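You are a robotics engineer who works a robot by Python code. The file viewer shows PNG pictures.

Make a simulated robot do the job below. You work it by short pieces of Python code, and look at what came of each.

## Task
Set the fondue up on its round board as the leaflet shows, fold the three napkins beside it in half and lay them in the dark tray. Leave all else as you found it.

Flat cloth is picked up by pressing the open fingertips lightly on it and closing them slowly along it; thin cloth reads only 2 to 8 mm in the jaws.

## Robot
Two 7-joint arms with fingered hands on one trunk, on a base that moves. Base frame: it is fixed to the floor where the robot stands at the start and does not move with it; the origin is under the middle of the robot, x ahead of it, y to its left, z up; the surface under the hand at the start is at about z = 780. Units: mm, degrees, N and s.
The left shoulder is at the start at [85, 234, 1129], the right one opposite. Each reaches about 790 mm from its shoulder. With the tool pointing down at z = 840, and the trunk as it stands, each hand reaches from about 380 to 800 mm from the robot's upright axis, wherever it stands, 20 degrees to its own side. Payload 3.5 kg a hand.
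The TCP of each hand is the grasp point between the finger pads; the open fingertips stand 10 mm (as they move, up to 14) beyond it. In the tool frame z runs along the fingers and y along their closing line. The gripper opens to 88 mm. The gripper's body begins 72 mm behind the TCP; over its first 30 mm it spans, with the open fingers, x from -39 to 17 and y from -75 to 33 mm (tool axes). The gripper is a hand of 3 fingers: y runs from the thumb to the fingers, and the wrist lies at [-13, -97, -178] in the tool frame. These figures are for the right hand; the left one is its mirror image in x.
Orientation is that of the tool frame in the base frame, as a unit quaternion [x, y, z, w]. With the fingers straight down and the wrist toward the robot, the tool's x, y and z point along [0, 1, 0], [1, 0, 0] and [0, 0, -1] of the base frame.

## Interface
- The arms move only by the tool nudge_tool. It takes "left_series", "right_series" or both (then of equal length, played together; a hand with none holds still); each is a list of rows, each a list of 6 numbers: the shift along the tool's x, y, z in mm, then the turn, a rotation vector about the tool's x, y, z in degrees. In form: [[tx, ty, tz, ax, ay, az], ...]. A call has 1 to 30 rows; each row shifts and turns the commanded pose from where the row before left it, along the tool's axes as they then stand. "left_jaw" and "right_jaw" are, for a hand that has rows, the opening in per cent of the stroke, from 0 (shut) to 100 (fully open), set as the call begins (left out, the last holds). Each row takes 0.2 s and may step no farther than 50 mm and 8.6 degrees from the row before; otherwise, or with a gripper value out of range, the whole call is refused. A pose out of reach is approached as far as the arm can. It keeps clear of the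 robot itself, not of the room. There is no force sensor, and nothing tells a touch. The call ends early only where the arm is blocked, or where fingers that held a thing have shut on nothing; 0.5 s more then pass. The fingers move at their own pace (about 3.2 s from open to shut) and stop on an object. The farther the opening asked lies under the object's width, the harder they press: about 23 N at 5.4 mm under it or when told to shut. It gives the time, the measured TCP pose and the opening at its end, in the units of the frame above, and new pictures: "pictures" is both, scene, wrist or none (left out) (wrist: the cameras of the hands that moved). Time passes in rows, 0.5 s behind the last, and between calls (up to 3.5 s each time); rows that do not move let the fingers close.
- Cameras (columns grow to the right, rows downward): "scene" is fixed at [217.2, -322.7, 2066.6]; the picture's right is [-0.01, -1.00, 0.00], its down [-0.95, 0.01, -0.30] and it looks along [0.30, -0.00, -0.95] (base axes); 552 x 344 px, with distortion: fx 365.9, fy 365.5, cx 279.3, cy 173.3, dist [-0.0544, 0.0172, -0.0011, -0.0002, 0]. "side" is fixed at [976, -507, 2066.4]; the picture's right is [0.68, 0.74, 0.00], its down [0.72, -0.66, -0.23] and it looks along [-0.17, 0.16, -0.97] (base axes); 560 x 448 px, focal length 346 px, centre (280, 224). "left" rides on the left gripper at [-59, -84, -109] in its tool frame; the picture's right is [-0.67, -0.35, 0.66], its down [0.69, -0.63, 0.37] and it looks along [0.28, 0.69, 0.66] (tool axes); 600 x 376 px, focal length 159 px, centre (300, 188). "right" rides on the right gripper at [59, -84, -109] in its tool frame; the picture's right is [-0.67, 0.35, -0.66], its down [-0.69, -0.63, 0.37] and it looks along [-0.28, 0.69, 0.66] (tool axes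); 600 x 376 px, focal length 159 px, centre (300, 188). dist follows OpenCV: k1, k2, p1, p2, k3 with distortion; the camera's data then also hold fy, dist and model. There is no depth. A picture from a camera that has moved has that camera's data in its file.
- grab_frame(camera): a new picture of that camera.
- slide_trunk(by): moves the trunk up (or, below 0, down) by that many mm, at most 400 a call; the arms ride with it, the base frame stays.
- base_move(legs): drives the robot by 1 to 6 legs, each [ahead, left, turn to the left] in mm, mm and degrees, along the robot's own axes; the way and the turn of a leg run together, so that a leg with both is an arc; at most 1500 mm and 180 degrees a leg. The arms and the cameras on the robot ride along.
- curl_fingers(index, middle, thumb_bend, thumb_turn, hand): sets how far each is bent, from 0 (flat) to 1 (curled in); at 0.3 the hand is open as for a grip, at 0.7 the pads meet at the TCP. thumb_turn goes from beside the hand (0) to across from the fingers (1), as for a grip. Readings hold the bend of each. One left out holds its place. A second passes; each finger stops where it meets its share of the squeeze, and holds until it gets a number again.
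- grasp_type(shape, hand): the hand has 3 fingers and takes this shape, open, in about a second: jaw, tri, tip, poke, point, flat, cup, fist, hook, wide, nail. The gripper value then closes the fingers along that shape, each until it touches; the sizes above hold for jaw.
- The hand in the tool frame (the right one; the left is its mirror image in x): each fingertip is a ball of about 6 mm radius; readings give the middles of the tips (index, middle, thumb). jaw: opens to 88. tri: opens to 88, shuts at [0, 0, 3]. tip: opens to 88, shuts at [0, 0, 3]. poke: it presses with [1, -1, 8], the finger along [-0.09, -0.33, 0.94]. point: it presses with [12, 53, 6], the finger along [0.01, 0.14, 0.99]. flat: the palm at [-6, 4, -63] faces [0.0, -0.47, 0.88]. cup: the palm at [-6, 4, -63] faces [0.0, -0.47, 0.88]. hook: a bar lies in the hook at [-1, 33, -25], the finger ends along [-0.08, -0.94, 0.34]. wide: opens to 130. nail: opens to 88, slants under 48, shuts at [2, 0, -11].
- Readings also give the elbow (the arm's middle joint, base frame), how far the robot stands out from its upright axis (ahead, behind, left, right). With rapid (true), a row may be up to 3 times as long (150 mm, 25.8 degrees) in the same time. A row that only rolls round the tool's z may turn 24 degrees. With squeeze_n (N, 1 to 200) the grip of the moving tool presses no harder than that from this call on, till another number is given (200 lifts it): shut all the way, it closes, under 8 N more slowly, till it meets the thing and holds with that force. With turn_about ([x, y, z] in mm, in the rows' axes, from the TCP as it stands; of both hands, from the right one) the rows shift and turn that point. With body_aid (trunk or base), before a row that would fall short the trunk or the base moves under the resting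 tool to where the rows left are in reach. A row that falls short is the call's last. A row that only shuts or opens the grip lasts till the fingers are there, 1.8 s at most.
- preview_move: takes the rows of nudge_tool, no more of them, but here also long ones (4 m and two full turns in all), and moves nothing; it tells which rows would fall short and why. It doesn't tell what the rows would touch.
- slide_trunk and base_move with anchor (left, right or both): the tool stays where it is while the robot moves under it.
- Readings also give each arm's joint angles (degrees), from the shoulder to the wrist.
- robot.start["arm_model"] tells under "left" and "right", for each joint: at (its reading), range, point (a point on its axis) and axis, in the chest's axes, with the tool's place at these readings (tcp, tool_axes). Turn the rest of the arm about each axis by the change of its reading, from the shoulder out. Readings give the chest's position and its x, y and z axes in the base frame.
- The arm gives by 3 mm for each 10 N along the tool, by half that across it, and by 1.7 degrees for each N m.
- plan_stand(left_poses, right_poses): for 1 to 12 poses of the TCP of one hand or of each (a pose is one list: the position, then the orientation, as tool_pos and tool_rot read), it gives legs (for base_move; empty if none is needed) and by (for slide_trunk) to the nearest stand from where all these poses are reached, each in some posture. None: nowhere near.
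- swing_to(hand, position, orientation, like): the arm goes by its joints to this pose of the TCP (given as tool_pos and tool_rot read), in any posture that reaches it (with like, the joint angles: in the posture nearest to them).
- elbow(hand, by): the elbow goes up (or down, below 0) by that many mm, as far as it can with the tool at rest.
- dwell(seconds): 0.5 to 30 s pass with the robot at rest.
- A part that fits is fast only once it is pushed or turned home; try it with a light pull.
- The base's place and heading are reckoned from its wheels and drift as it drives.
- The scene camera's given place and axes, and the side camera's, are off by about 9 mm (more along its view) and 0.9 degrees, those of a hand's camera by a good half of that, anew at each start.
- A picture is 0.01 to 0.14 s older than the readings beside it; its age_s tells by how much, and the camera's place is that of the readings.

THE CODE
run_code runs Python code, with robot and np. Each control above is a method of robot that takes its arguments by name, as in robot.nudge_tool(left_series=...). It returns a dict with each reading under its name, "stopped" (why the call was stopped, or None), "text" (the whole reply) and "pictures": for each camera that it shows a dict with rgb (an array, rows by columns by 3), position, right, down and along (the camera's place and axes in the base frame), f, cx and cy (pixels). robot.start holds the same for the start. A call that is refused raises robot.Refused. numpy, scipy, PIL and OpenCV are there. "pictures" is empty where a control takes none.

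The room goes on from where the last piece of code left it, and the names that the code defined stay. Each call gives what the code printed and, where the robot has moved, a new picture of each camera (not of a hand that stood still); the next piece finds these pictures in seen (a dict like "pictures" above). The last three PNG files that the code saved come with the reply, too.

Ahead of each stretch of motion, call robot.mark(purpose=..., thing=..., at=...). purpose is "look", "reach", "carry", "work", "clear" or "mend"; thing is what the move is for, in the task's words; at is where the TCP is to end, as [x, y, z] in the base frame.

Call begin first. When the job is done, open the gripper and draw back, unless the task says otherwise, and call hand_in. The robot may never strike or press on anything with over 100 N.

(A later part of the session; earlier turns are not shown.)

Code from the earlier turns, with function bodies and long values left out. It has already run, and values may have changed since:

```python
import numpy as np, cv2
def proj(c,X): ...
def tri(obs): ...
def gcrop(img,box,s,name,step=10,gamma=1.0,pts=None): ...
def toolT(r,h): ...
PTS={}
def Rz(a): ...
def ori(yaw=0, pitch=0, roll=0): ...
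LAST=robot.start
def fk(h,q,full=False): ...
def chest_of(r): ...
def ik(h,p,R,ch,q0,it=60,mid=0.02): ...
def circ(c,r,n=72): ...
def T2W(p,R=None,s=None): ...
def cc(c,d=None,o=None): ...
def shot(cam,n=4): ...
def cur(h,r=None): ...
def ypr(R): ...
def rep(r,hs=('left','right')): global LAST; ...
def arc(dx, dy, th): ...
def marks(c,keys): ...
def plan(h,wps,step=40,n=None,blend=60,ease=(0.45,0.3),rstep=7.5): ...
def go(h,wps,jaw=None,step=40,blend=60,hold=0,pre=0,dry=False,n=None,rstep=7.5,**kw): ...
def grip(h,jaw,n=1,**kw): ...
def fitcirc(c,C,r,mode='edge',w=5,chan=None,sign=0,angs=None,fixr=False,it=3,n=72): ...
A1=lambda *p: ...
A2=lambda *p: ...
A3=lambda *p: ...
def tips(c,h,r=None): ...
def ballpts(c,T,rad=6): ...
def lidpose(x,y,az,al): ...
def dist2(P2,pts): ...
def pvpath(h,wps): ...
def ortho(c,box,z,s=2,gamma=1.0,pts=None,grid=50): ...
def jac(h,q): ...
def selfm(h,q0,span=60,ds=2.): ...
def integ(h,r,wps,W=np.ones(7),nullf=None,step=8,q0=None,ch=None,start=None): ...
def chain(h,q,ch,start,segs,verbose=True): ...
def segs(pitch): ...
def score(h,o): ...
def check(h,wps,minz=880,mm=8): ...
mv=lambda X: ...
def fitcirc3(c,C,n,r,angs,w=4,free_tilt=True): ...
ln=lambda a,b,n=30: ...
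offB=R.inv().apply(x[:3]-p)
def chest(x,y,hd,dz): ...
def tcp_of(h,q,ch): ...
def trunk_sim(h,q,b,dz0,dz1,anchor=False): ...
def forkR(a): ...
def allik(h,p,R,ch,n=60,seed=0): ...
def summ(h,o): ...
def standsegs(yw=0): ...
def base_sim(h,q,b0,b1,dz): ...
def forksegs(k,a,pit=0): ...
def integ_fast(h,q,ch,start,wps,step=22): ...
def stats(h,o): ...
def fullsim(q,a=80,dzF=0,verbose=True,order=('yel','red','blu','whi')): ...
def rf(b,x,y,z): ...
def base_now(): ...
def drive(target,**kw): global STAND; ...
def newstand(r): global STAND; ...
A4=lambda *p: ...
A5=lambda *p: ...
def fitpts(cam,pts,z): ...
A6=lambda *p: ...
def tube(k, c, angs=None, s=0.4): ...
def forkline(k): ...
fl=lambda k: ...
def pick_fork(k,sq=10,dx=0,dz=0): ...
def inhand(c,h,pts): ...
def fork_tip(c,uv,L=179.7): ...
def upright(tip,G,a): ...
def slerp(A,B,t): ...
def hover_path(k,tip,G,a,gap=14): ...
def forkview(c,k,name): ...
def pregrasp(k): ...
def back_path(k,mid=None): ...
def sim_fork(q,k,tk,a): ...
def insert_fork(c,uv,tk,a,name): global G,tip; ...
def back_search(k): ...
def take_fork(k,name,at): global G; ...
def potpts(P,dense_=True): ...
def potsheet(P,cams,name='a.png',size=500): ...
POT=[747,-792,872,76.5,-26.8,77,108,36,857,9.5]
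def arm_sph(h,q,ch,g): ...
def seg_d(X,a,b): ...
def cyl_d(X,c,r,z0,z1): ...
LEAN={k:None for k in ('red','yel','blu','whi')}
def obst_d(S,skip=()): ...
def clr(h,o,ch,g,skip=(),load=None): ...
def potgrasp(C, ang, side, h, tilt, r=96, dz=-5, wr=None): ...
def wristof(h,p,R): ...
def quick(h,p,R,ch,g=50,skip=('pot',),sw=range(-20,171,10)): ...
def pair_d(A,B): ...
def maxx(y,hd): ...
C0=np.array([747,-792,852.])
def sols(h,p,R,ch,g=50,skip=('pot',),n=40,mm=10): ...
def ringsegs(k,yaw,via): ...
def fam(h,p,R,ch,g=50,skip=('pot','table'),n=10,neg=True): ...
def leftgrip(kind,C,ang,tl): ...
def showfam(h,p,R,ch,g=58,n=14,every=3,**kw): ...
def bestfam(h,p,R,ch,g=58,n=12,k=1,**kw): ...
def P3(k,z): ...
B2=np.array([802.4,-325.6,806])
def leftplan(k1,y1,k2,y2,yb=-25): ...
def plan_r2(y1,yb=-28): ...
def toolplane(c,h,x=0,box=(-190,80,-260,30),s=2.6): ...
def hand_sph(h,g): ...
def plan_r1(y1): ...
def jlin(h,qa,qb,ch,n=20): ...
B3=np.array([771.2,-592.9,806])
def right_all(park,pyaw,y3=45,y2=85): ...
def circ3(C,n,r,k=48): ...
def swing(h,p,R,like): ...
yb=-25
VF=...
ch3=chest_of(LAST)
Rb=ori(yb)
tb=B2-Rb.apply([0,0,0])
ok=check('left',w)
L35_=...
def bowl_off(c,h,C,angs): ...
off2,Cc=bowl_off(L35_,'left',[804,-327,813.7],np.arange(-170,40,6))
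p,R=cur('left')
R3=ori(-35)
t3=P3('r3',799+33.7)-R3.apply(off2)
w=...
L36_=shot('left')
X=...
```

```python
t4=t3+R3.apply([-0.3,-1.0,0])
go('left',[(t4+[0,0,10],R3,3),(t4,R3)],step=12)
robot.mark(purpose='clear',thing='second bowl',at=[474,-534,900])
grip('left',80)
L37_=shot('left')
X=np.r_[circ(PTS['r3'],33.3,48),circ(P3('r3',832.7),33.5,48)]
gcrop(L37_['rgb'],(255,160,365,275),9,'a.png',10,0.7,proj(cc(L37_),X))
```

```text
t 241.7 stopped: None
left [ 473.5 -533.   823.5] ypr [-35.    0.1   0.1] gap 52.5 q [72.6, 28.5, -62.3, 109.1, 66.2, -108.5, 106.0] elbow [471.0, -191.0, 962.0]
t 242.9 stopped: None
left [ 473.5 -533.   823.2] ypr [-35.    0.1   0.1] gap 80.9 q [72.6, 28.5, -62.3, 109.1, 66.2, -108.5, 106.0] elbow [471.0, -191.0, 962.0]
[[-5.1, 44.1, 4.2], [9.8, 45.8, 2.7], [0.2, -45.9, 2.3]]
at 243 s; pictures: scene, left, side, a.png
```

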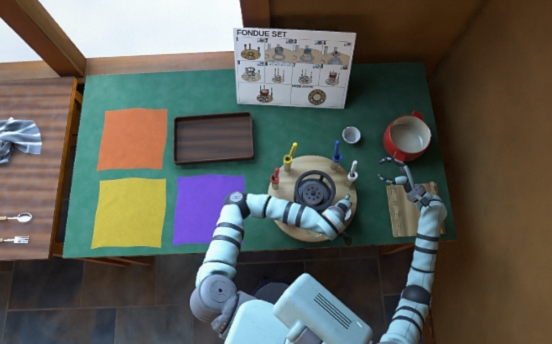

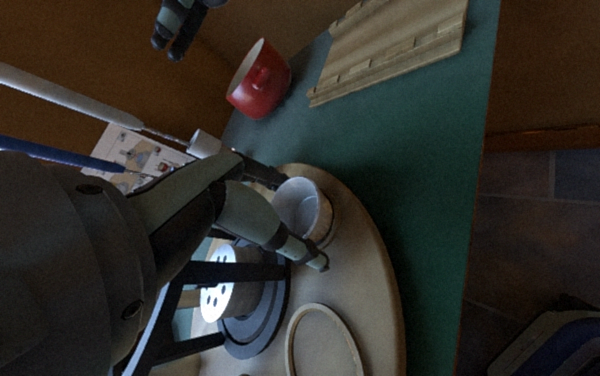

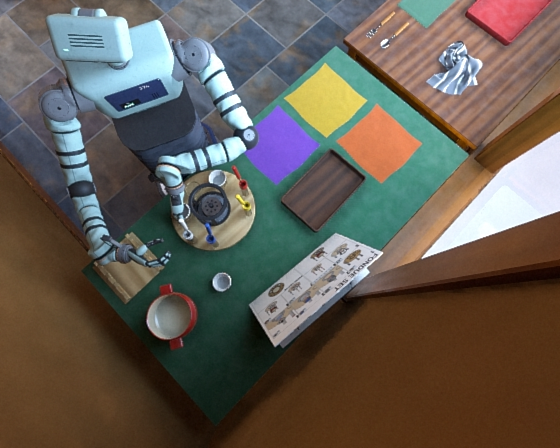

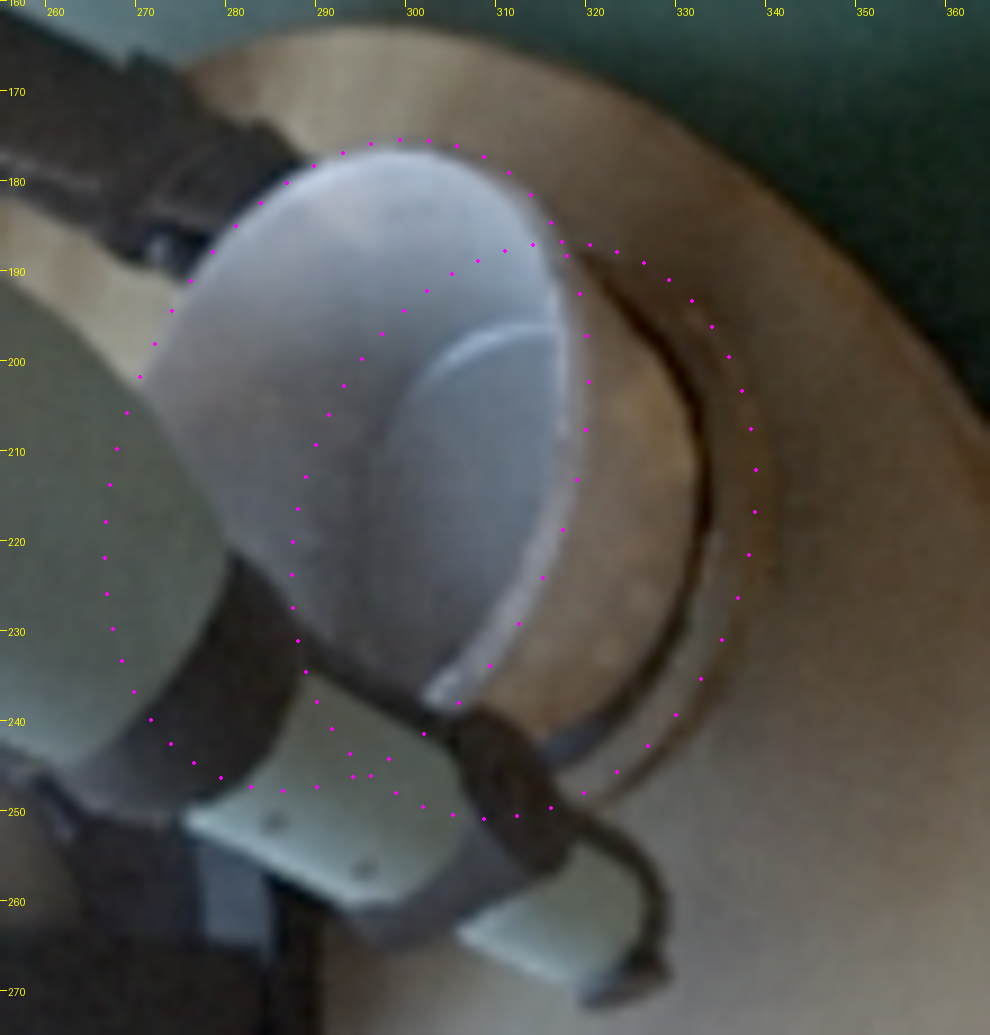

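```python
def potsph(C,ang):
    S=[[0,0,-33,48]]+[[46*np.cos(a),46*np.sin(a),z,34] for a in np.linspace(0,2*np.pi,12,endpoint=False) for z in (-38,-12)]+[[s*95,y,0,12] for s in(1,-1) for y in (-9,9)]
    S=np.array(S,float); return np.c_[np.array(C)+Rz(ang).apply(S[:,:3]),S[:,3]]
def gL(C,ang,tl=45): return potgrasp(C,ang,-1,'left',tl,r=94,dz=-3,wr=-1)
def gR(C,ang,tl=8): return potgrasp(C,ang,1,'right',tl,r=95,dz=-3,wr=-1)
def potsim(bP,dz,qL,qR,tlL=45,tlR=8,Cup=(670,-760,1142),aup=-20,verbose=True):
    chP=chest(*bP,dz); A0=-26.8; res={}
    # base pose that brings the lifted pot over the stand
    dh=2.5-aup; rel=Rz(dh).apply([Cup[0]-bP[0],Cup[1]-bP[1],0]); bQ=(536.5-rel[0],-439-rel[1],bP[2]+dh); chQ=chest(*bQ,dz); print('stand for placing',np.round(bQ))
    for h,q,g,tl in (('left',qL,gL,tlL),('right',qR,gR,tlR)):
        s_=g(C0,A0,tl); q,e,P=ik(h,*s_,chP,q,mid=0); print(h,q.round(),P[3].round(),round(e,1))
        w=[g(C0+[0,0,40],A0,tl)+(30,),g([Cup[0]+15,Cup[1]-10,1000],(A0+aup)/2,tl)+(60,),g(Cup,aup,tl)]
        q,s_,o=chain(h,q,chP,s_,[('lift',w)]); print('     ',clr(h,o,chP,40,skip=('pot','table'))); o1=o
        s_=g([536.5,-439,Cup[2]],2.5,tl); q,s_,o=chain(h,q,chQ,s_,[('down',[g([536.5,-439,965],2.5,tl)])]); print('     ',clr(h,o,chQ,50,skip=('pot','table')))
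        res[h]=(o1,o,q)
    for i,ch_ in ((0,chP),(1,chQ)):
        d=[]
        for t in np.linspace(0,1,6):
            SS=[np.r_[arm_sph(h,res[h][i][int(t*(len(res[h][i])-1))][0],ch_,40)[0],arm_sph(h,res[h][i][int(t*(len(res[h][i])-1))][0],ch_,40)[1]] for h in('left','right')]; d.append(round(pair_d(*SS)))
        print('pair',d)
    return res,bQ
bP=(145,-660,2)
res,bQ=potsim(bP,-30,[122,4,-115,92,94,-102,-127],[75,30,-20,55,90,-95,-25])
```

```text
stand for placing [  13. -548.   24.]
left [ 122.    2. -113.   89.   94. -102. -130.] [ 502. -557. 1152.] 0.0
   lift q [158, 23, -97, 100, 136, -118, -137] elb [400, -502, 1349] | elb min z 1158 y -555..-502 | marg [12, 26, 35, 38, 28, 46, 35] | min|j6| 101
      {'fwhi': 71, 'fblu': 138, 'stand': 184, 'fyel': 203}
   down q [145, 8, -106, 107, 120, -108, -119] elb [256, -339, 1270] | elb min z 1270 y -339..-304 | marg [12, 31, 41, 37, 28, 47, 35] | min|j6| 107
      {'stand': 57, 'fred': 138, 'fwhi': 142, 'fyel': 186}
right [ 66.  34. -17.  62.  90. -91. -20.] [ 507. -986.  961.] 0.0
   lift q [95, 45, -24, 70, 125, -122, 15] elb [535, -991, 1122] | elb min z 964 y -1012..-986 | marg [75, 57, 123, 60, 39, 42, 153] | min|j6| 91
      {'wall': 0, 'fwhi': 275, 'fblu': 281, 'stand': 356}
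   down q [69, 41, -19, 86, 106, -107, 4] elb [484, -734, 991] | elb min z 990 y -734..-705 | marg [76, 64, 124, 58, 40, 42, 158] | min|j6| 107
      {'fblu': 9, 'fyel': 10, 'fwhi': 15, 'stand': 59}
pair [82, 90, 102, 104, 112, 112]
pair [112, 112, 108, 98, 92, 89]
at 243 s; pictures: none, as the robot has not moved
```

```python
ch3=chest_of(LAST); qr=np.array(LAST['right_joint angles'])
def right_all(bP,park,pyaw,y3=45,y2=85,dzP=-30):
    chP=chest(*bP,dzP)
    q,s_,o=chain('right',qr,ch3,cur('right'),[('park',[(np.array(park,float),ori(pyaw))])]); print('    ',clr('right',o,ch3,88))
    s_=tcp_of('right',q,chP); print('   at P',s_[0].round(),ypr(s_[1]).round(),(chP[1]@fk('right',q,True)[2][3]+chP[0]).round())
    pR,RR_=gR(C0,-26.8)
    segs=[('b3',[(B3+[0,-10,90],ori(y3),50),(B3,ori(y3))]),
      ('r2',[(B3+[0,-5,60],ori(y3),40),([745,-590,1120],ori(y3),70),([430,-460,1120],ori(y2-10),60),(P3('r2',900),ori(y2),50),(P3('r2',825),ori(y2))]),
      ('handle',[(P3('r2',900),ori(y2),40),([440,-500,1110],ori(y2-5),70),([790,-780,1100],ori(65),90),(pR+[0,0,70],RR_,40),(pR,RR_)])]
    for sg in segs:
        q,s_,o=chain('right',q,chP,s_,[sg]); print('    ',clr('right',o,chP,72,skip=('table','pot'),load=np.array([[0,0,6,30.]])))
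    return q
q=right_all(bP,[665,-680,930],15)
print('pot'); res,bQ=potsim(bP,-30,[112,6,-105,92,88,-112,-133],q,Cup=(680,-730,1142))
```

```text
park q [86, 28, -33, 49, 85, -84, 16] elb [292, -726, 1042] | elb min z 880 y -766..-726 | marg [84, 49, 114, 47, 42, 80, 135] | min|j6| 63
     {'pot': 64, 'fwhi': 74, 'table': 89, 'fblu': 126}
   at P [ 868. -731.  932.] [38. -0.  0.] [ 547. -919. 1042.]
   b3 q [73, 17, -45, 66, 68, -74, 29] elb [520, -883, 955] | elb min z 955 y -920..-882 | marg [84, 40, 102, 49, 80, 78, 138] | min|j6| 73
     {'fwhi': 58, 'fblu': 61, 'leaflet': 74, 'wall': 92}
   r2 q [72, 2, -67, 105, 71, -88, 49] elb [491, -810, 927] | elb min z 926 y -890..-783 | marg [58, 25, 80, 35, 50, 51, 97] | min|j6| 74
     {'stand': 10, 'fwhi': 42, 'fblu': 52, 'leaflet': 87}
   handle q [66, 32, -14, 62, 88, -92, -20] elb [506, -981, 956] | elb min z 931 y -984..-796 | marg [64, 25, 81, 33, 39, 43, 102] | min|j6| 89
     {'stand': 10, 'wall': 28, 'fwhi': 44, 'fblu': 96}
pot
stand for placing [  15. -579.   24.]
left [ 113.    5. -105.   89.   90. -114. -130.] [ 517. -532. 1117.] 0.0
   lift q [151, 29, -91, 105, 135, -127, -131] elb [431, -466, 1333] | elb min z 1122 y -530..-466 | marg [19, 29, 43, 33, 29, 37, 41] | min|j6| 114
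      {'fwhi': 38, 'fblu': 99, 'stand': 156, 'fyel': 161}
   down q [136, 15, -102, 112, 118, -119, -113] elb [274, -316, 1248] | elb min z 1247 y -316..-290 | marg [20, 38, 45, 32, 29, 37, 41] | min|j6| 119
      {'stand': 57, 'fred': 138, 'fwhi': 142, 'fyel': 186}
right [ 66.  32. -14.  62.  88. -92. -20.] [ 506. -981.  956.] 0.0
   lift q [97, 39, -21, 66, 120, -123, 15] elb [544, -959, 1122] | elb min z 959 y -987..-959 | marg [73, 55, 126, 60, 44, 41, 153] | min|j6| 93
      {'wall': 25, 'fblu': 260, 'fwhi': 261, 'stand': 342}
   down q [72, 35, -18, 82, 102, -109, 5] elb [485, -733, 988] | elb min z 988 y -732..-704 | marg [74, 58, 126, 62, 45, 41, 157] | min|j6| 108
      {'fblu': 9, 'fyel': 10, 'fwhi': 15, 'stand': 59}
pair [79, 88, 104, 112, 112, 112]
pair [112, 112, 112, 112, 111, 107]
at 243 s; pictures: none, as the robot has not moved
```

```python
bP=(145,-650,2); chP=chest(*bP,-30)
p,R=cur('left')
wl=[(p+[0,0,90],R,40),(p+[5,15,295],R,70),(np.array([575,-130,1125.]),ori(-25))]
wr=[(np.array([660,-685,935.]),ori(15))]
q,s_,oL=chain('left',LAST['left_joint angles'],ch3,(p,R),[('park',wl)]); print(clr('left',oL,ch3,80,skip=('table',))); qLp=q
qRp,s_,oR=chain('right',qr,ch3,cur('right'),[('park',wr)]); print(clr('right',oR,ch3,88))
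b0=base_now(); print(b0)
def arcposes(b0,b1,n=12):
    d=Rz(-b0[2]).apply([b1[0]-b0[0],b1[1]-b0[1],0]); leg=arc(d[0],d[1],b1[2]-b0[2]); out=[np.array(b0,float)]
    for i in range(n*10):
        b=out[-1]; v=Rz(b[2]+leg[2]/n/20).apply([leg[0],leg[1],0])/n/10; out.append(b+[v[0],v[1],leg[2]/n/10])
    return out[::10],leg
BB,leg=arcposes(b0,bP); print(leg,np.round(BB[::3]))
for h,q in (('left',qLp),('right',qRp)):
    best={}
    for b in BB:
        for k,v in clr(h,[(q,)],chest(*b,-30),88).items(): best[k]=min(best.get(k,999),v)
    print(h,best,tcp_of(h,q,chP)[0].round())
pL,RL=gL(C0,-26.8); pre=pL-RL.apply([0,0,55])
for hi in ([610,-700,1120],[600,-740,1060]):
    w=[(pre+[0,0,60],RL,40),(pre,RL,20),(pL,RL)]
    qB,e,P=ik('left',pL,RL,chP,[113,4,-105,89,90,-114,-130],mid=0)
    o=integ('left',None,[(x[0],x[1]) for x in w[-2::-1]]+[(np.array(hi,float),RL)],q0=qB,ch=chP,start=(pL,RL)); qH=o[-1][0]; print('qB',qB.round(),'qH',qH.round())
    J=jlin('left',qLp,qH,chP,11)
    for q,E in J: pp,RR=tcp_of('left',q,chP); print('  ',pp.round(),E.round())
    print(clr('left',jlin('left',qLp,qH,chP,30),chP,60))
```

```text
park q [42, 91, 18, 112, 133, -123, 72] elb [376, 101, 1113] | elb min z 966 y -207..101 | marg [63, 51, 85, 23, 31, 33, 56] | min|j6| 110
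{'stand': 19, 'fwhi': 44, 'fred': 48, 'fyel': 100}
   park q [86, 29, -33, 51, 86, -85, 16] elb [289, -733, 1042] | elb min z 880 y -768..-732 | marg [84, 49, 114, 49, 42, 79, 135] | min|j6| 63
{'pot': 66, 'fwhi': 80, 'table': 89, 'fblu': 126}
[  21.5606267  -328.52507975  -20.59545737]
[174.8877404286803, -299.2433552972573, 22.595457367200243] [[  22. -329.  -21.]
 [  40. -413.  -15.]
 [  67. -495.   -9.]
 [ 102. -575.   -4.]
 [ 145. -650.    2.]]
left {'fred': 104, 'fyel': 130, 'table': 271, 'stand': 251, 'fblu': 244} [ 569. -250. 1127.]
right {'pot': 56, 'fwhi': 73, 'fblu': 130, 'table': 146, 'wall': 96} [ 865. -728.  937.]
qB [ 113.    4. -104.   86.   90. -114. -131.] qH [ 143.   29.  -87.  107.  125. -126. -136.]
   [ 569. -250. 1127.] [ 295. -116. 1113.]
   [ 590. -270. 1110.] [ 330. -125. 1097.]
   [ 615. -302. 1100.] [ 368. -141. 1090.]
   [ 640. -347. 1099.] [ 407. -164. 1093.]
   [ 660. -403. 1105.] [ 443. -194. 1107.]
   [ 671. -466. 1116.] [ 473. -230. 1131.]
   [ 671. -532. 1127.] [ 494. -271. 1162.]
   [ 660. -595. 1133.] [ 503. -314. 1197.]
   [ 642. -647. 1132.] [ 500. -359. 1235.]
   [ 623. -683. 1126.] [ 485. -404. 1272.]
   [ 610. -700. 1120.] [ 459. -447. 1306.]
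{'fyel': 34, 'fblu': 38, 'fwhi': 61, 'fred': 66}
qB [ 113.    4. -104.   86.   90. -114. -131.] qH [ 141.   18.  -90.  103.  122. -124. -130.]
   [ 569. -250. 1127.] [ 295. -116. 1113.]
   [ 593. -272. 1103.] [ 333. -126. 1091.]
   [ 620. -310. 1088.] [ 375. -144. 1080.]
   [ 646. -361. 1081.] [ 418. -172. 1081.]
   [ 665. -425. 1082.] [ 457. -208. 1092.]
   [ 674. -495. 1088.] [ 489. -250. 1114.]
   [ 670. -568. 1093.] [ 510. -298. 1144.]
   [ 654. -634. 1093.] [ 519. -348. 1179.]
   [ 632. -689. 1086.] [ 515. -400. 1214.]
   [ 612. -724. 1072.] [ 497. -450. 1248.]
   [ 600. -740. 1060.] [ 469. -499. 1277.]
{'fblu': 15, 'fyel': 22, 'fwhi': 42, 'fred': 55}
at 243 s; pictures: none, as the robot has not moved
```

```python
def go2(wl,wr,step=40,jl=None,jr=None,dry=False,hold=0,n=None,**kw):
    n=n or max(len(plan('left',wl,step)[0]),len(plan('right',wr,step)[0]))
    RL_=plan('left',wl,step,n)[0]+[[0]*6]*hold; RR2=plan('right',wr,step,n)[0]+[[0]*6]*hold
    t=robot.preview_move(left_series=RL_[:30],right_series=RR2[:30])['text']
    if dry or 'every row' not in t or 'short' in t: print(n,'rows;',t); return None
    if jl is not None: kw['left_jaw']=float(np.clip(jl/88*100,0,100))
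    if jr is not None: kw['right_jaw']=float(np.clip(jr/88*100,0,100))
    for i in range(0,len(RL_),30):
        r=robot.nudge_tool(left_series=RL_[i:i+30],right_series=RR2[i:i+30],**kw); rep(r)
        if r['stopped']: break
    return r
wl=[(p+[0,0,90],R,40),(p+[5,15,305],R,70),(np.array([580,-150,1145.]),ori(-25))]
print(check('left',wl),check('right',wr))
robot.mark(purpose='reach',thing='third bowl',at=B3.round().tolist())
r=go2(wl,wr,step=45,jr=88)
```

```text
model: q [58, 93, 3, 109, 134, -122, 74] elb [386, 89, 1137] | elb min z 966 y -208..89 | marg [62, 51, 85, 27, 30, 33, 56] | min|j6| 110
model: q [86, 29, -33, 51, 86, -85, 16] elb [289, -733, 1042] | elb min z 880 y -768..-732 | marg [84, 49, 114, 49, 42, 79, 135] | min|j6| 63
True True
t 247.3 stopped: None
left [ 581.5 -148.3 1142.9] ypr [-25.1  -0.3   0. ] gap 80.9 q [58.2, 92.7, 1.1, 108.7, 133.2, -120.8, 71.7] elbow [386.0, 88.0, 1138.0]
right [ 661.2 -683.1  935.2] ypr [15.1 -0.  -0.2] gap 82.9 q [85.5, 29.5, -33.4, 51.7, 85.1, -84.6, 17.2] elbow [286.0, -734.0, 1042.0]
at 247 s; pictures: scene, right, left, side
```

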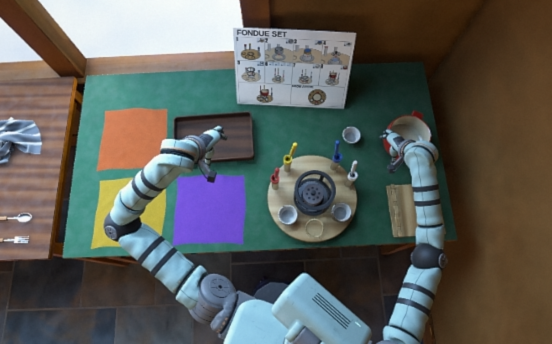

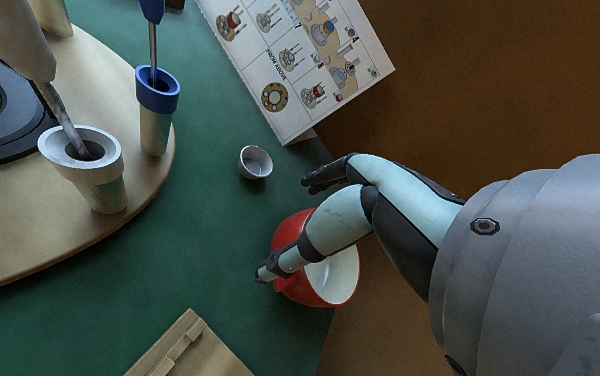

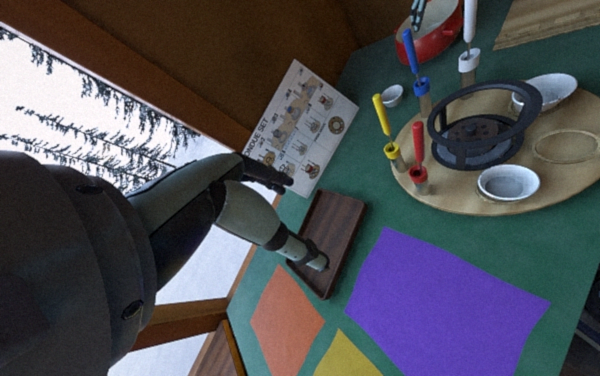

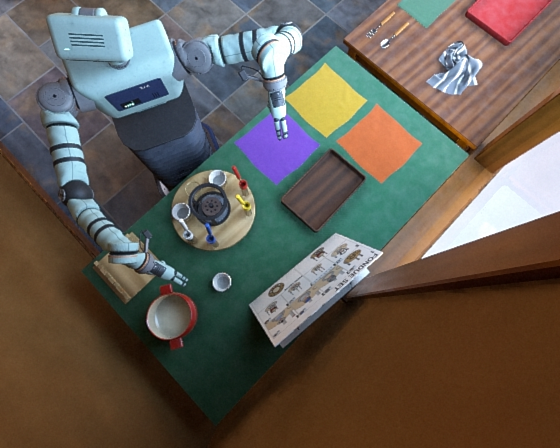

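```python
C38_=shot('scene',4); S38_=shot('side',4); R38_=shot('right'); L38_=shot('left')
a=ortho(C38_,(-100,600,-1250,100),0,0.8,0.5,grid=100); b=ortho(S38_,(-800,600,-1250,300),0,0.7,0.5,grid=100); a.save('a.png'); b.save('b.png')
gcrop(L37_['rgb'],(430,60,600,376),3,'c.png',20,0.45)
print(robot.start['stands out'] if 'stands out' in robot.start else None)
```

```text
[620.0, 230.0, 340.0, 530.0]
at 247 s; pictures: a.png, b.png, c.png
```

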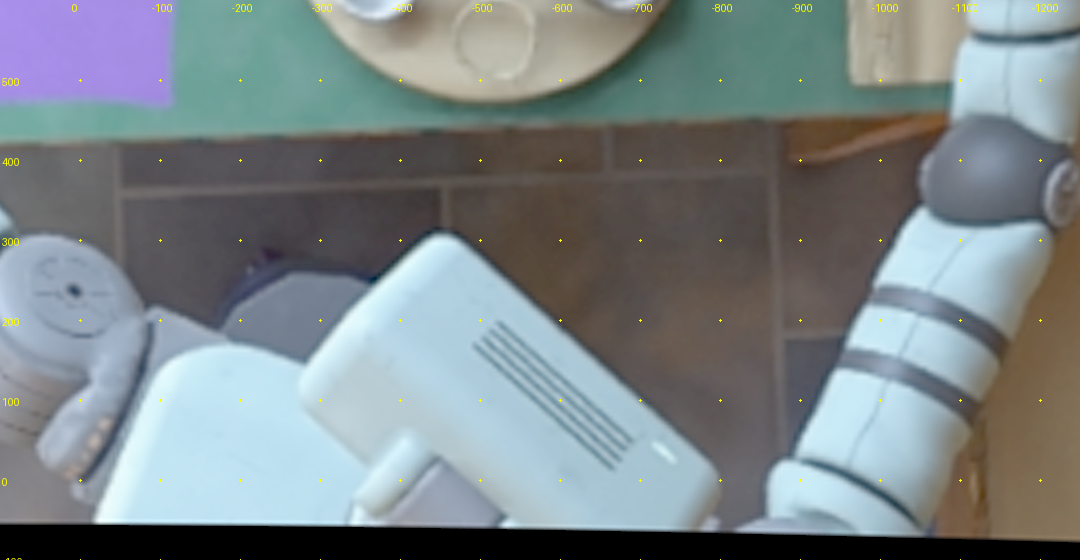

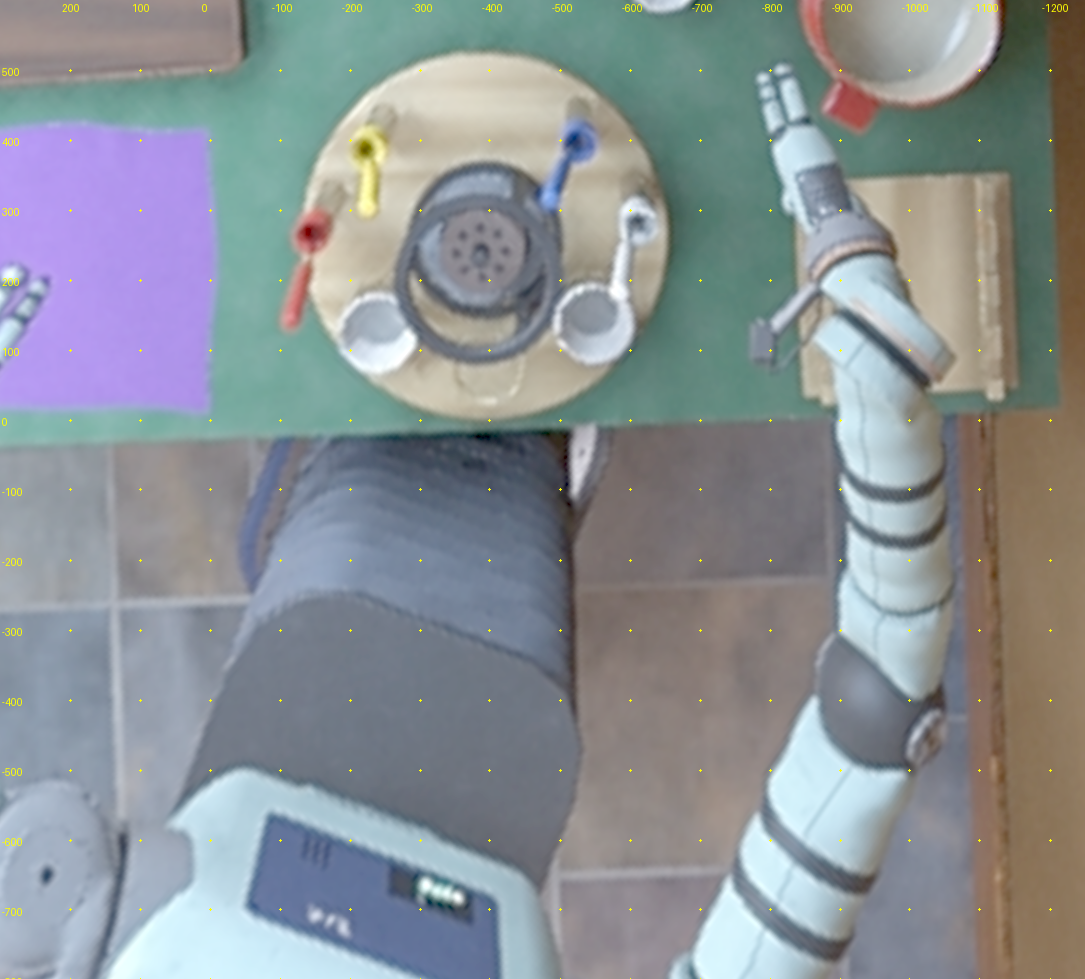

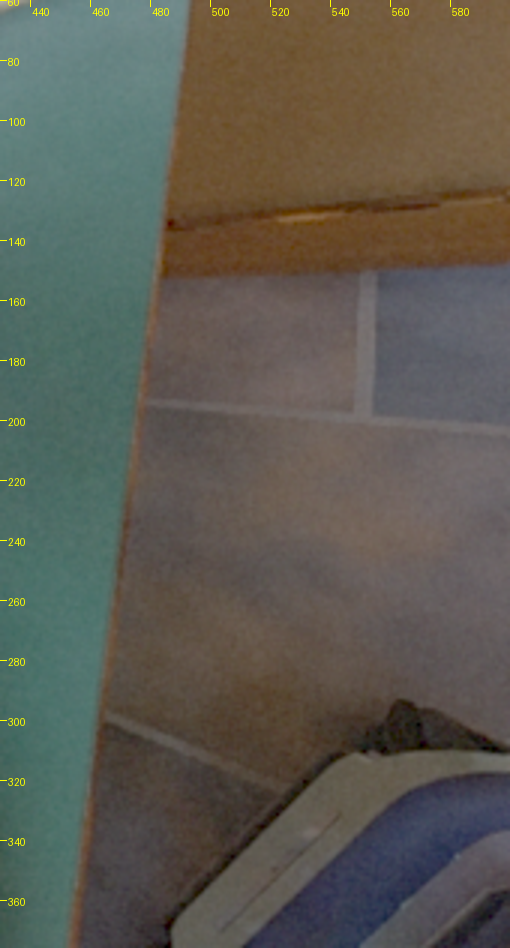

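```python
r=drive(bP)
R39_=shot('right'); L39_=shot('left'); C39_=shot('scene',4); S39_=shot('side',4)
X=np.vstack([circ([771.2,-592.9,813.7],33.5,24)]+potpts(POT)+[circ(PTS[k],14.5,12) for k in LEAN])
gcrop(R39_['rgb'],(0,0,600,376),2.4,'a.png',0,0.7,proj(cc(R39_),X))
X=np.vstack([circ(P3('r1',832.7),33.5,24),circ(P3('r3',832.7),33.5,24),circ(PTS['r2'],33.3,24)]+[circ(PTS[k],14.5,12) for k in LEAN])
gcrop(L39_['rgb'],(300,0,600,376),3,'b.png',0,0.7,proj(cc(L39_),X))
```

```text
t 250.1 stopped: None
left [ 591.5 -268.  1142.9] ypr [-2.7 -0.3 -0. ] gap 80.9 q [58.2, 92.7, 1.1, 108.8, 133.2, -120.8, 71.8] elbow [318.0, -125.0, 1138.0]
right [ 868.9 -731.4  935.5] ypr [37.5  0.1 -0.1] gap 82.9 q [85.5, 29.5, -33.4, 51.8, 85.1, -84.6, 17.2] elbow [540.0, -923.0, 1042.0]
base [144.1, -648.5, 1.0] [ 145.4 -650.5    1.7]
at 250 s; pictures: scene, right, left, side, a.png, b.png
```

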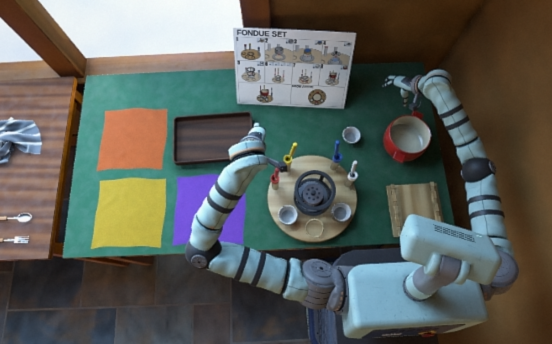

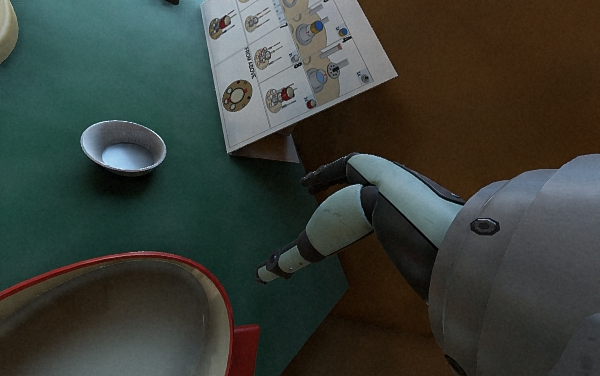

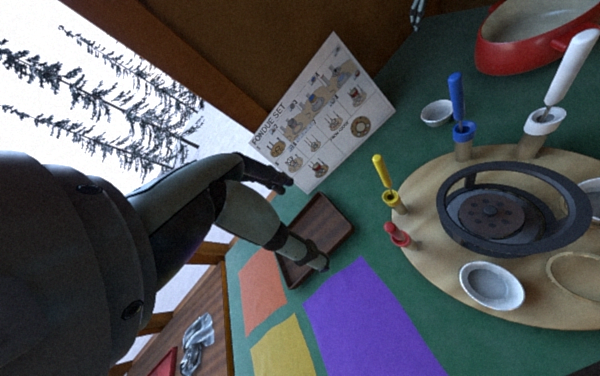

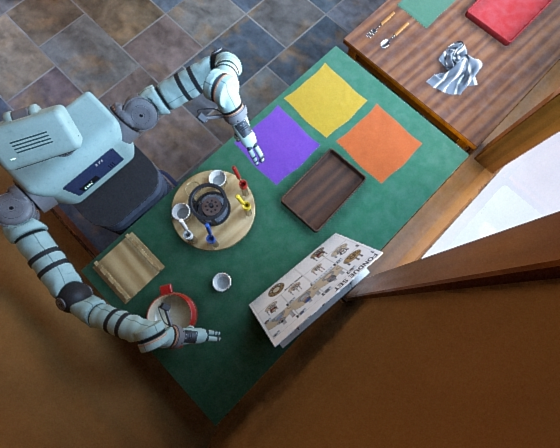

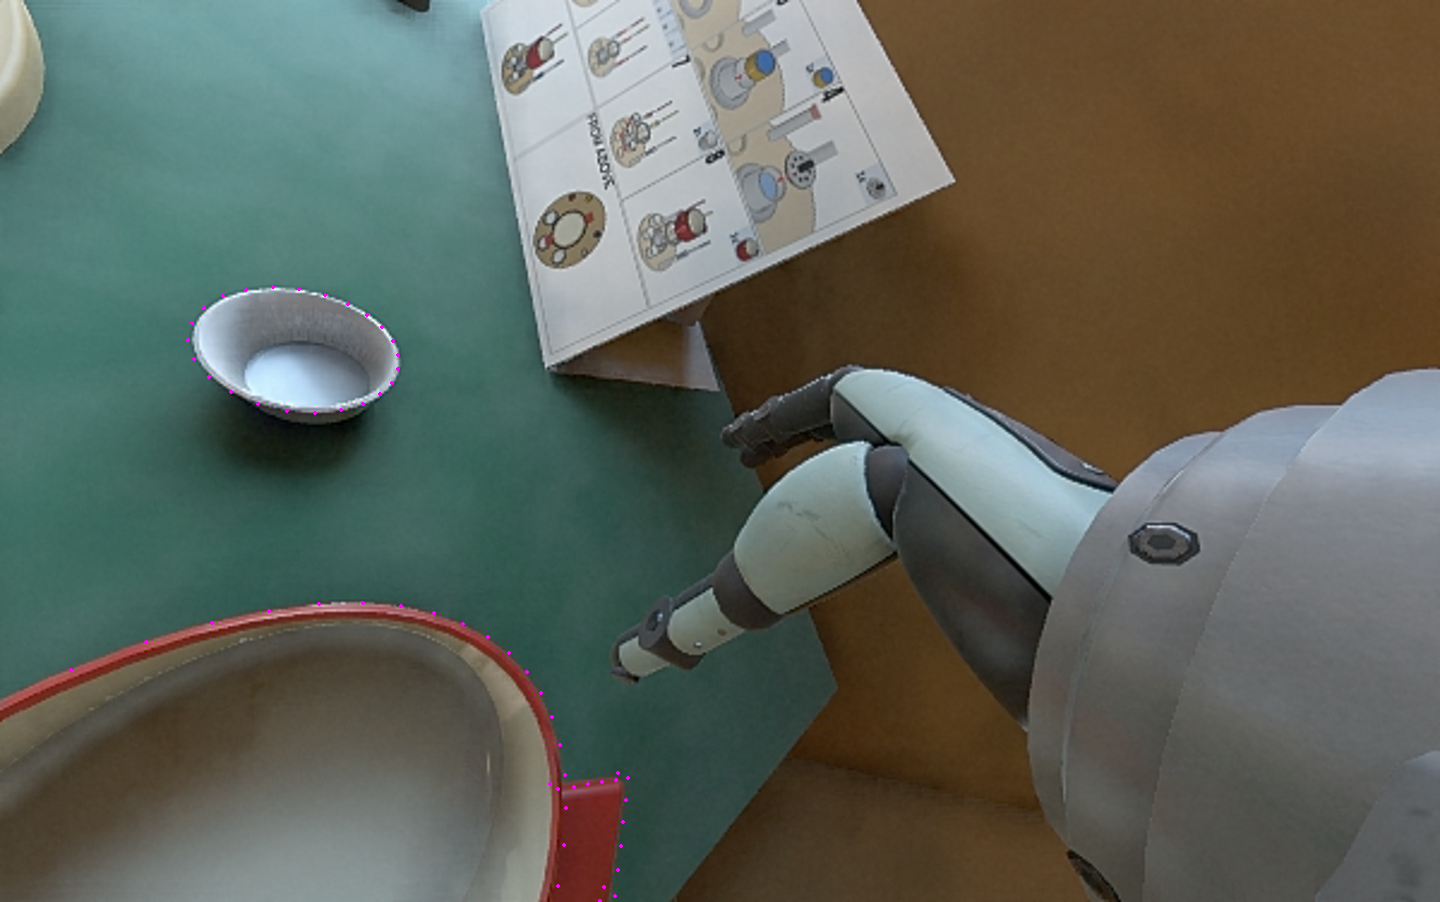

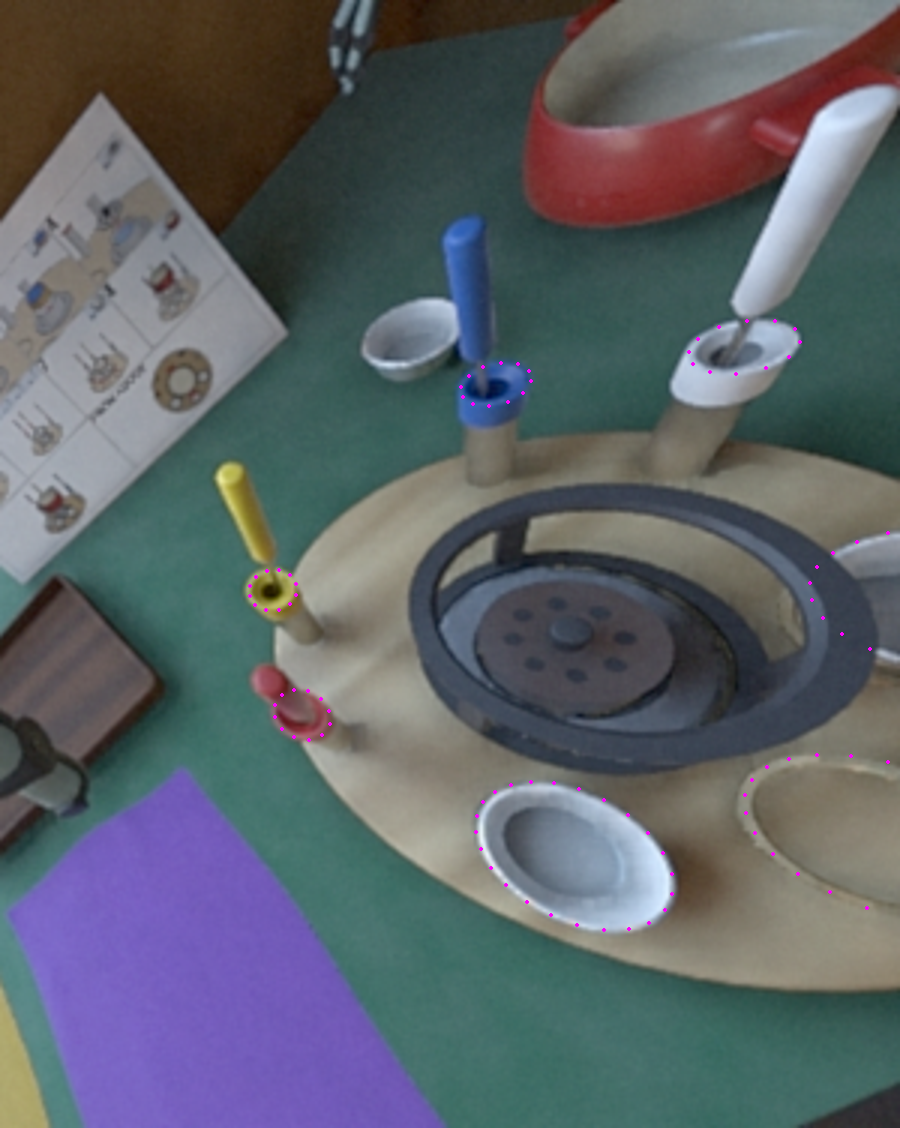

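```python
Cc,rr,uv,qq=fitcirc(R39_,[771.2,-592.9,813.7],33.3,fixr=True,w=4,angs=np.arange(-20,160,6)); print(Cc,qq)
chP=chest_of(LAST); Rb=ori(45); tb=np.array([771.6,-593.0,806.])
w=[(tb+[8,-12,80],Rb,45),(tb,Rb)]
ok=check('right',w); print(clr('right',integ('right',LAST,w),chP,88,skip=('table',)))
if ok:
    go('right',w,step=32,jaw=88)
    grip('right',0,squeeze_n=10)
    R40_=shot('right')
    off3,Cc=bowl_off(R40_,'right',[771.6,-593,813.7],np.arange(-10,200,6))
    gcrop(R40_['rgb'],(240,160,350,275),8,'a.png',10,0.8,proj(cc(R40_),circ(Cc,33.3,48)))
```

```text
[ 772.07849324 -592.93107372  813.7       ] (30, 0.29)
model: q [72, 19, -44, 69, 69, -75, 29] elb [514, -886, 953] | elb min z 953 y -920..-886 | marg [85, 42, 103, 51, 79, 79, 140] | min|j6| 74
{'pot': 34, 'fwhi': 58, 'fblu': 67, 'leaflet': 74}
t 252.4 stopped: None
right [ 771.  -592.9  805.6] ypr [44.8  0.1  0. ] gap 82.9 q [72.0, 18.3, -44.0, 68.6, 68.3, -74.8, 29.7] elbow [513.0, -887.0, 952.0]
t 254.3 stopped: None
right [ 771.3 -593.   805.6] ypr [44.8  0.1  0. ] gap 52.8 q [72.1, 18.3, -43.9, 68.5, 68.4, -74.8, 29.6] elbow [513.0, -887.0, 953.0]
[[4.9, 34.9, 2.6], [-9.0, 34.1, 2.4], [-0.2, -31.7, 2.0]]
[ 774.1 -591.8  813.7] (35, 0.25) [-1.1  2.8 -8.1]
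at 254 s; pictures: scene, right, side, a.png
```

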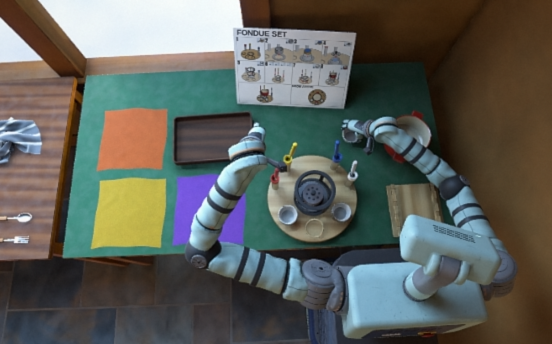

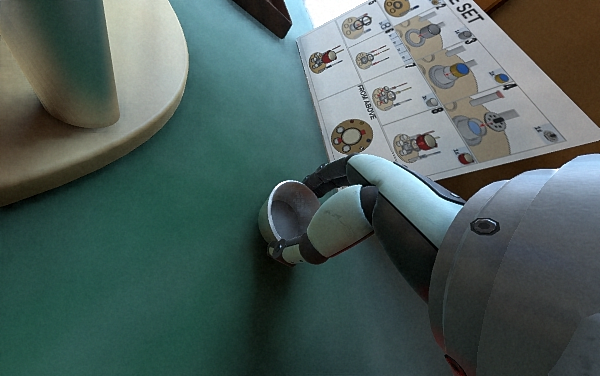

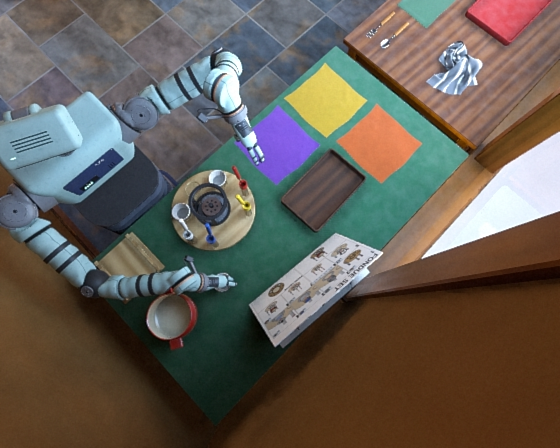

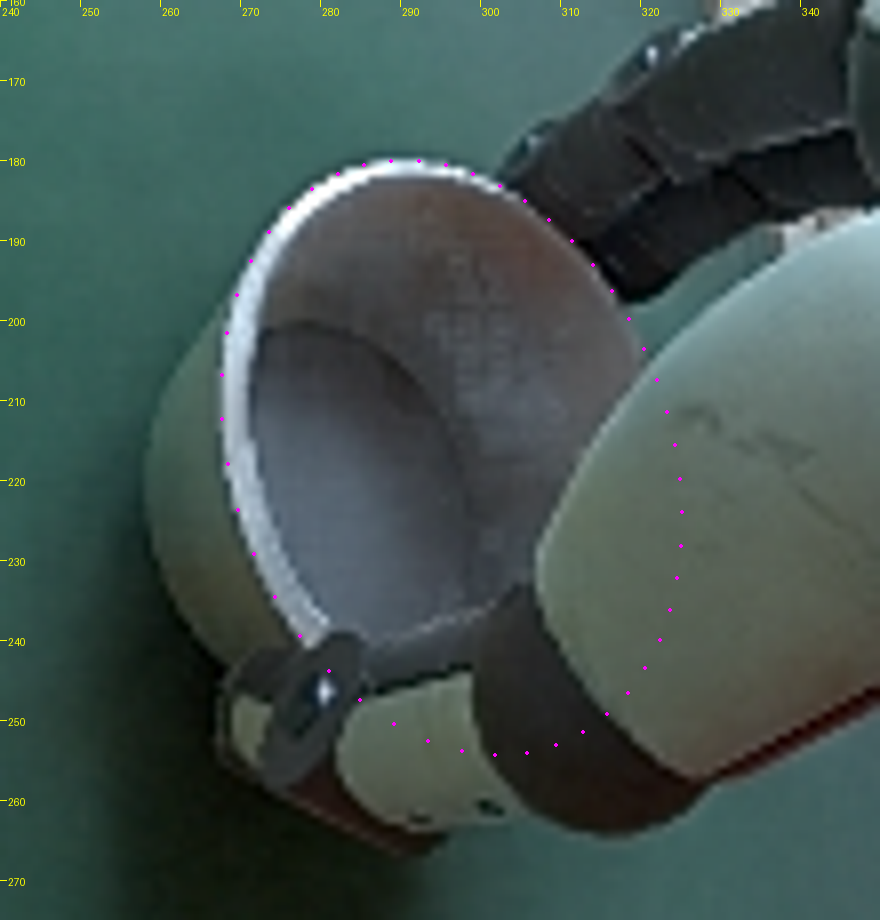

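```python
p,R=cur('right'); R2=ori(84); t2=P3('r2',799+33.7)-R2.apply(off3); print(t2)
w=[(p+[0,-3,60],R,40),(np.array([745,-590,1118.]),R,70),(np.array([435,-462,1118.]),ori(76),60),(t2+[0,0,85],R2,45),(t2+[0,0,20],R2)]
o=integ('right',LAST,w+[(t2,R2)]); print(summ('right',o),clr('right',o,chP,53,skip=('table',),load=np.array([[0,0,8,30.]])))
AL=np.r_[arm_sph('left',LAST['left_joint angles'],chP,80)[0],arm_sph('left',LAST['left_joint angles'],chP,80)[1]]
print(min(pair_d(AL,np.r_[arm_sph('right',x[0],chP,53)[0],arm_sph('right',x[0],chP,53)[1]]) for x in o[::3]))
go('right',w+[(t2,R2)],dry=True,step=45)
```

```text
[ 422.1447722  -445.15481044  824.60433405]
q [71, 5, -67, 109, 71, -90, 51] elb [488, -815, 924] | elb min z 924 y -890..-789 | marg [59, 28, 80, 31, 48, 51, 98] | min|j6| 75 {'stand': 15, 'fwhi': 40, 'fblu': 55, 'pot': 62}
102.53510338643807
22 rows; every row is in reach
right fingertips at the last pose, as now bent (base frame): [[421.0, -413.0, 822.0], [436.0, -416.0, 822.0], [419.0, -480.0, 823.0]]
at 254 s; pictures: scene, side
```

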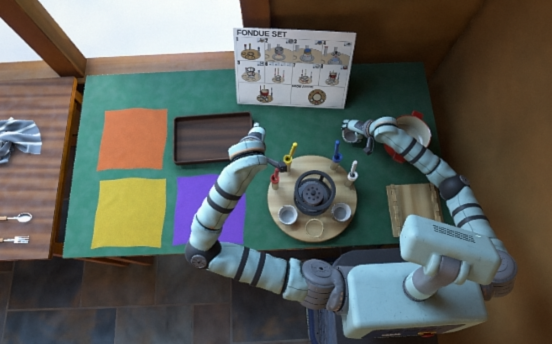

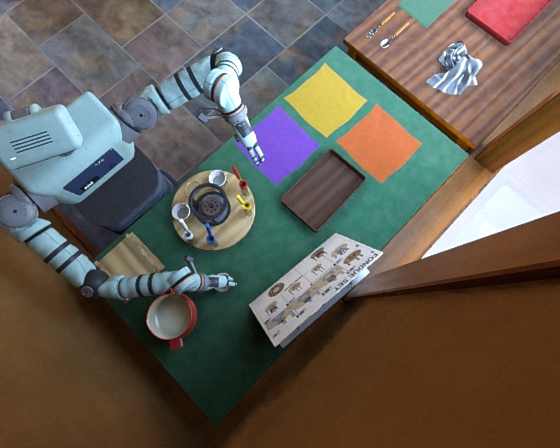

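```python
w=[(p+[0,-3,60],R,40),(np.array([745,-590,1115.]),R,70),(np.array([480,-480,1115.]),ori(72),60),(t2+[0,0,125],R2,50),(t2+[0,0,20],R2)]
o=integ('right',LAST,w+[(t2,R2)]); c_=clr('right',o,chP,53,skip=('table',),load=np.array([[0,0,8,30.]])); print(summ('right',o),c_)
if min(c_.values())>=12 and score('right',o)[0]>15:
    robot.mark(purpose='carry',thing='third bowl',at=t2.round().tolist())
    go('right',w,step=45); print(LAST['right_fingertips'])
    R41_=shot('right')
    X=np.r_[circ(PTS['r2'],33.3,48),circ(PTS['r2'],28.5,48),inhand(R41_,'right',np.r_[circ3(off3,[0,0,1],33.3),circ3(np.array(off3)+[0,0,33.7],[0,0,1],25,24)])]
    gcrop(R41_['rgb'],(225,160,335,275),9,'a.png',10,0.7,proj(cc(R41_),X))
```

```text
q [70, 5, -66, 109, 71, -91, 51] elb [487, -815, 922] | elb min z 921 y -890..-792 | marg [62, 27, 81, 32, 49, 52, 101] | min|j6| 75 {'stand': 15, 'fwhi': 37, 'fblu': 53, 'pot': 62}
t 258.9 stopped: None
right [ 420.7 -446.3  844.3] ypr [84.3 -0.   0. ] gap 52.5 q [79.2, 6.8, -69.3, 109.7, 73.8, -85.7, 55.7] elbow [509.0, -814.0, 964.0]
[[4.3, 34.1, 2.4], [-9.0, 34.1, 2.4], [-0.2, -31.7, 2.0]]
at 259 s; pictures: scene, right, side, a.png
```

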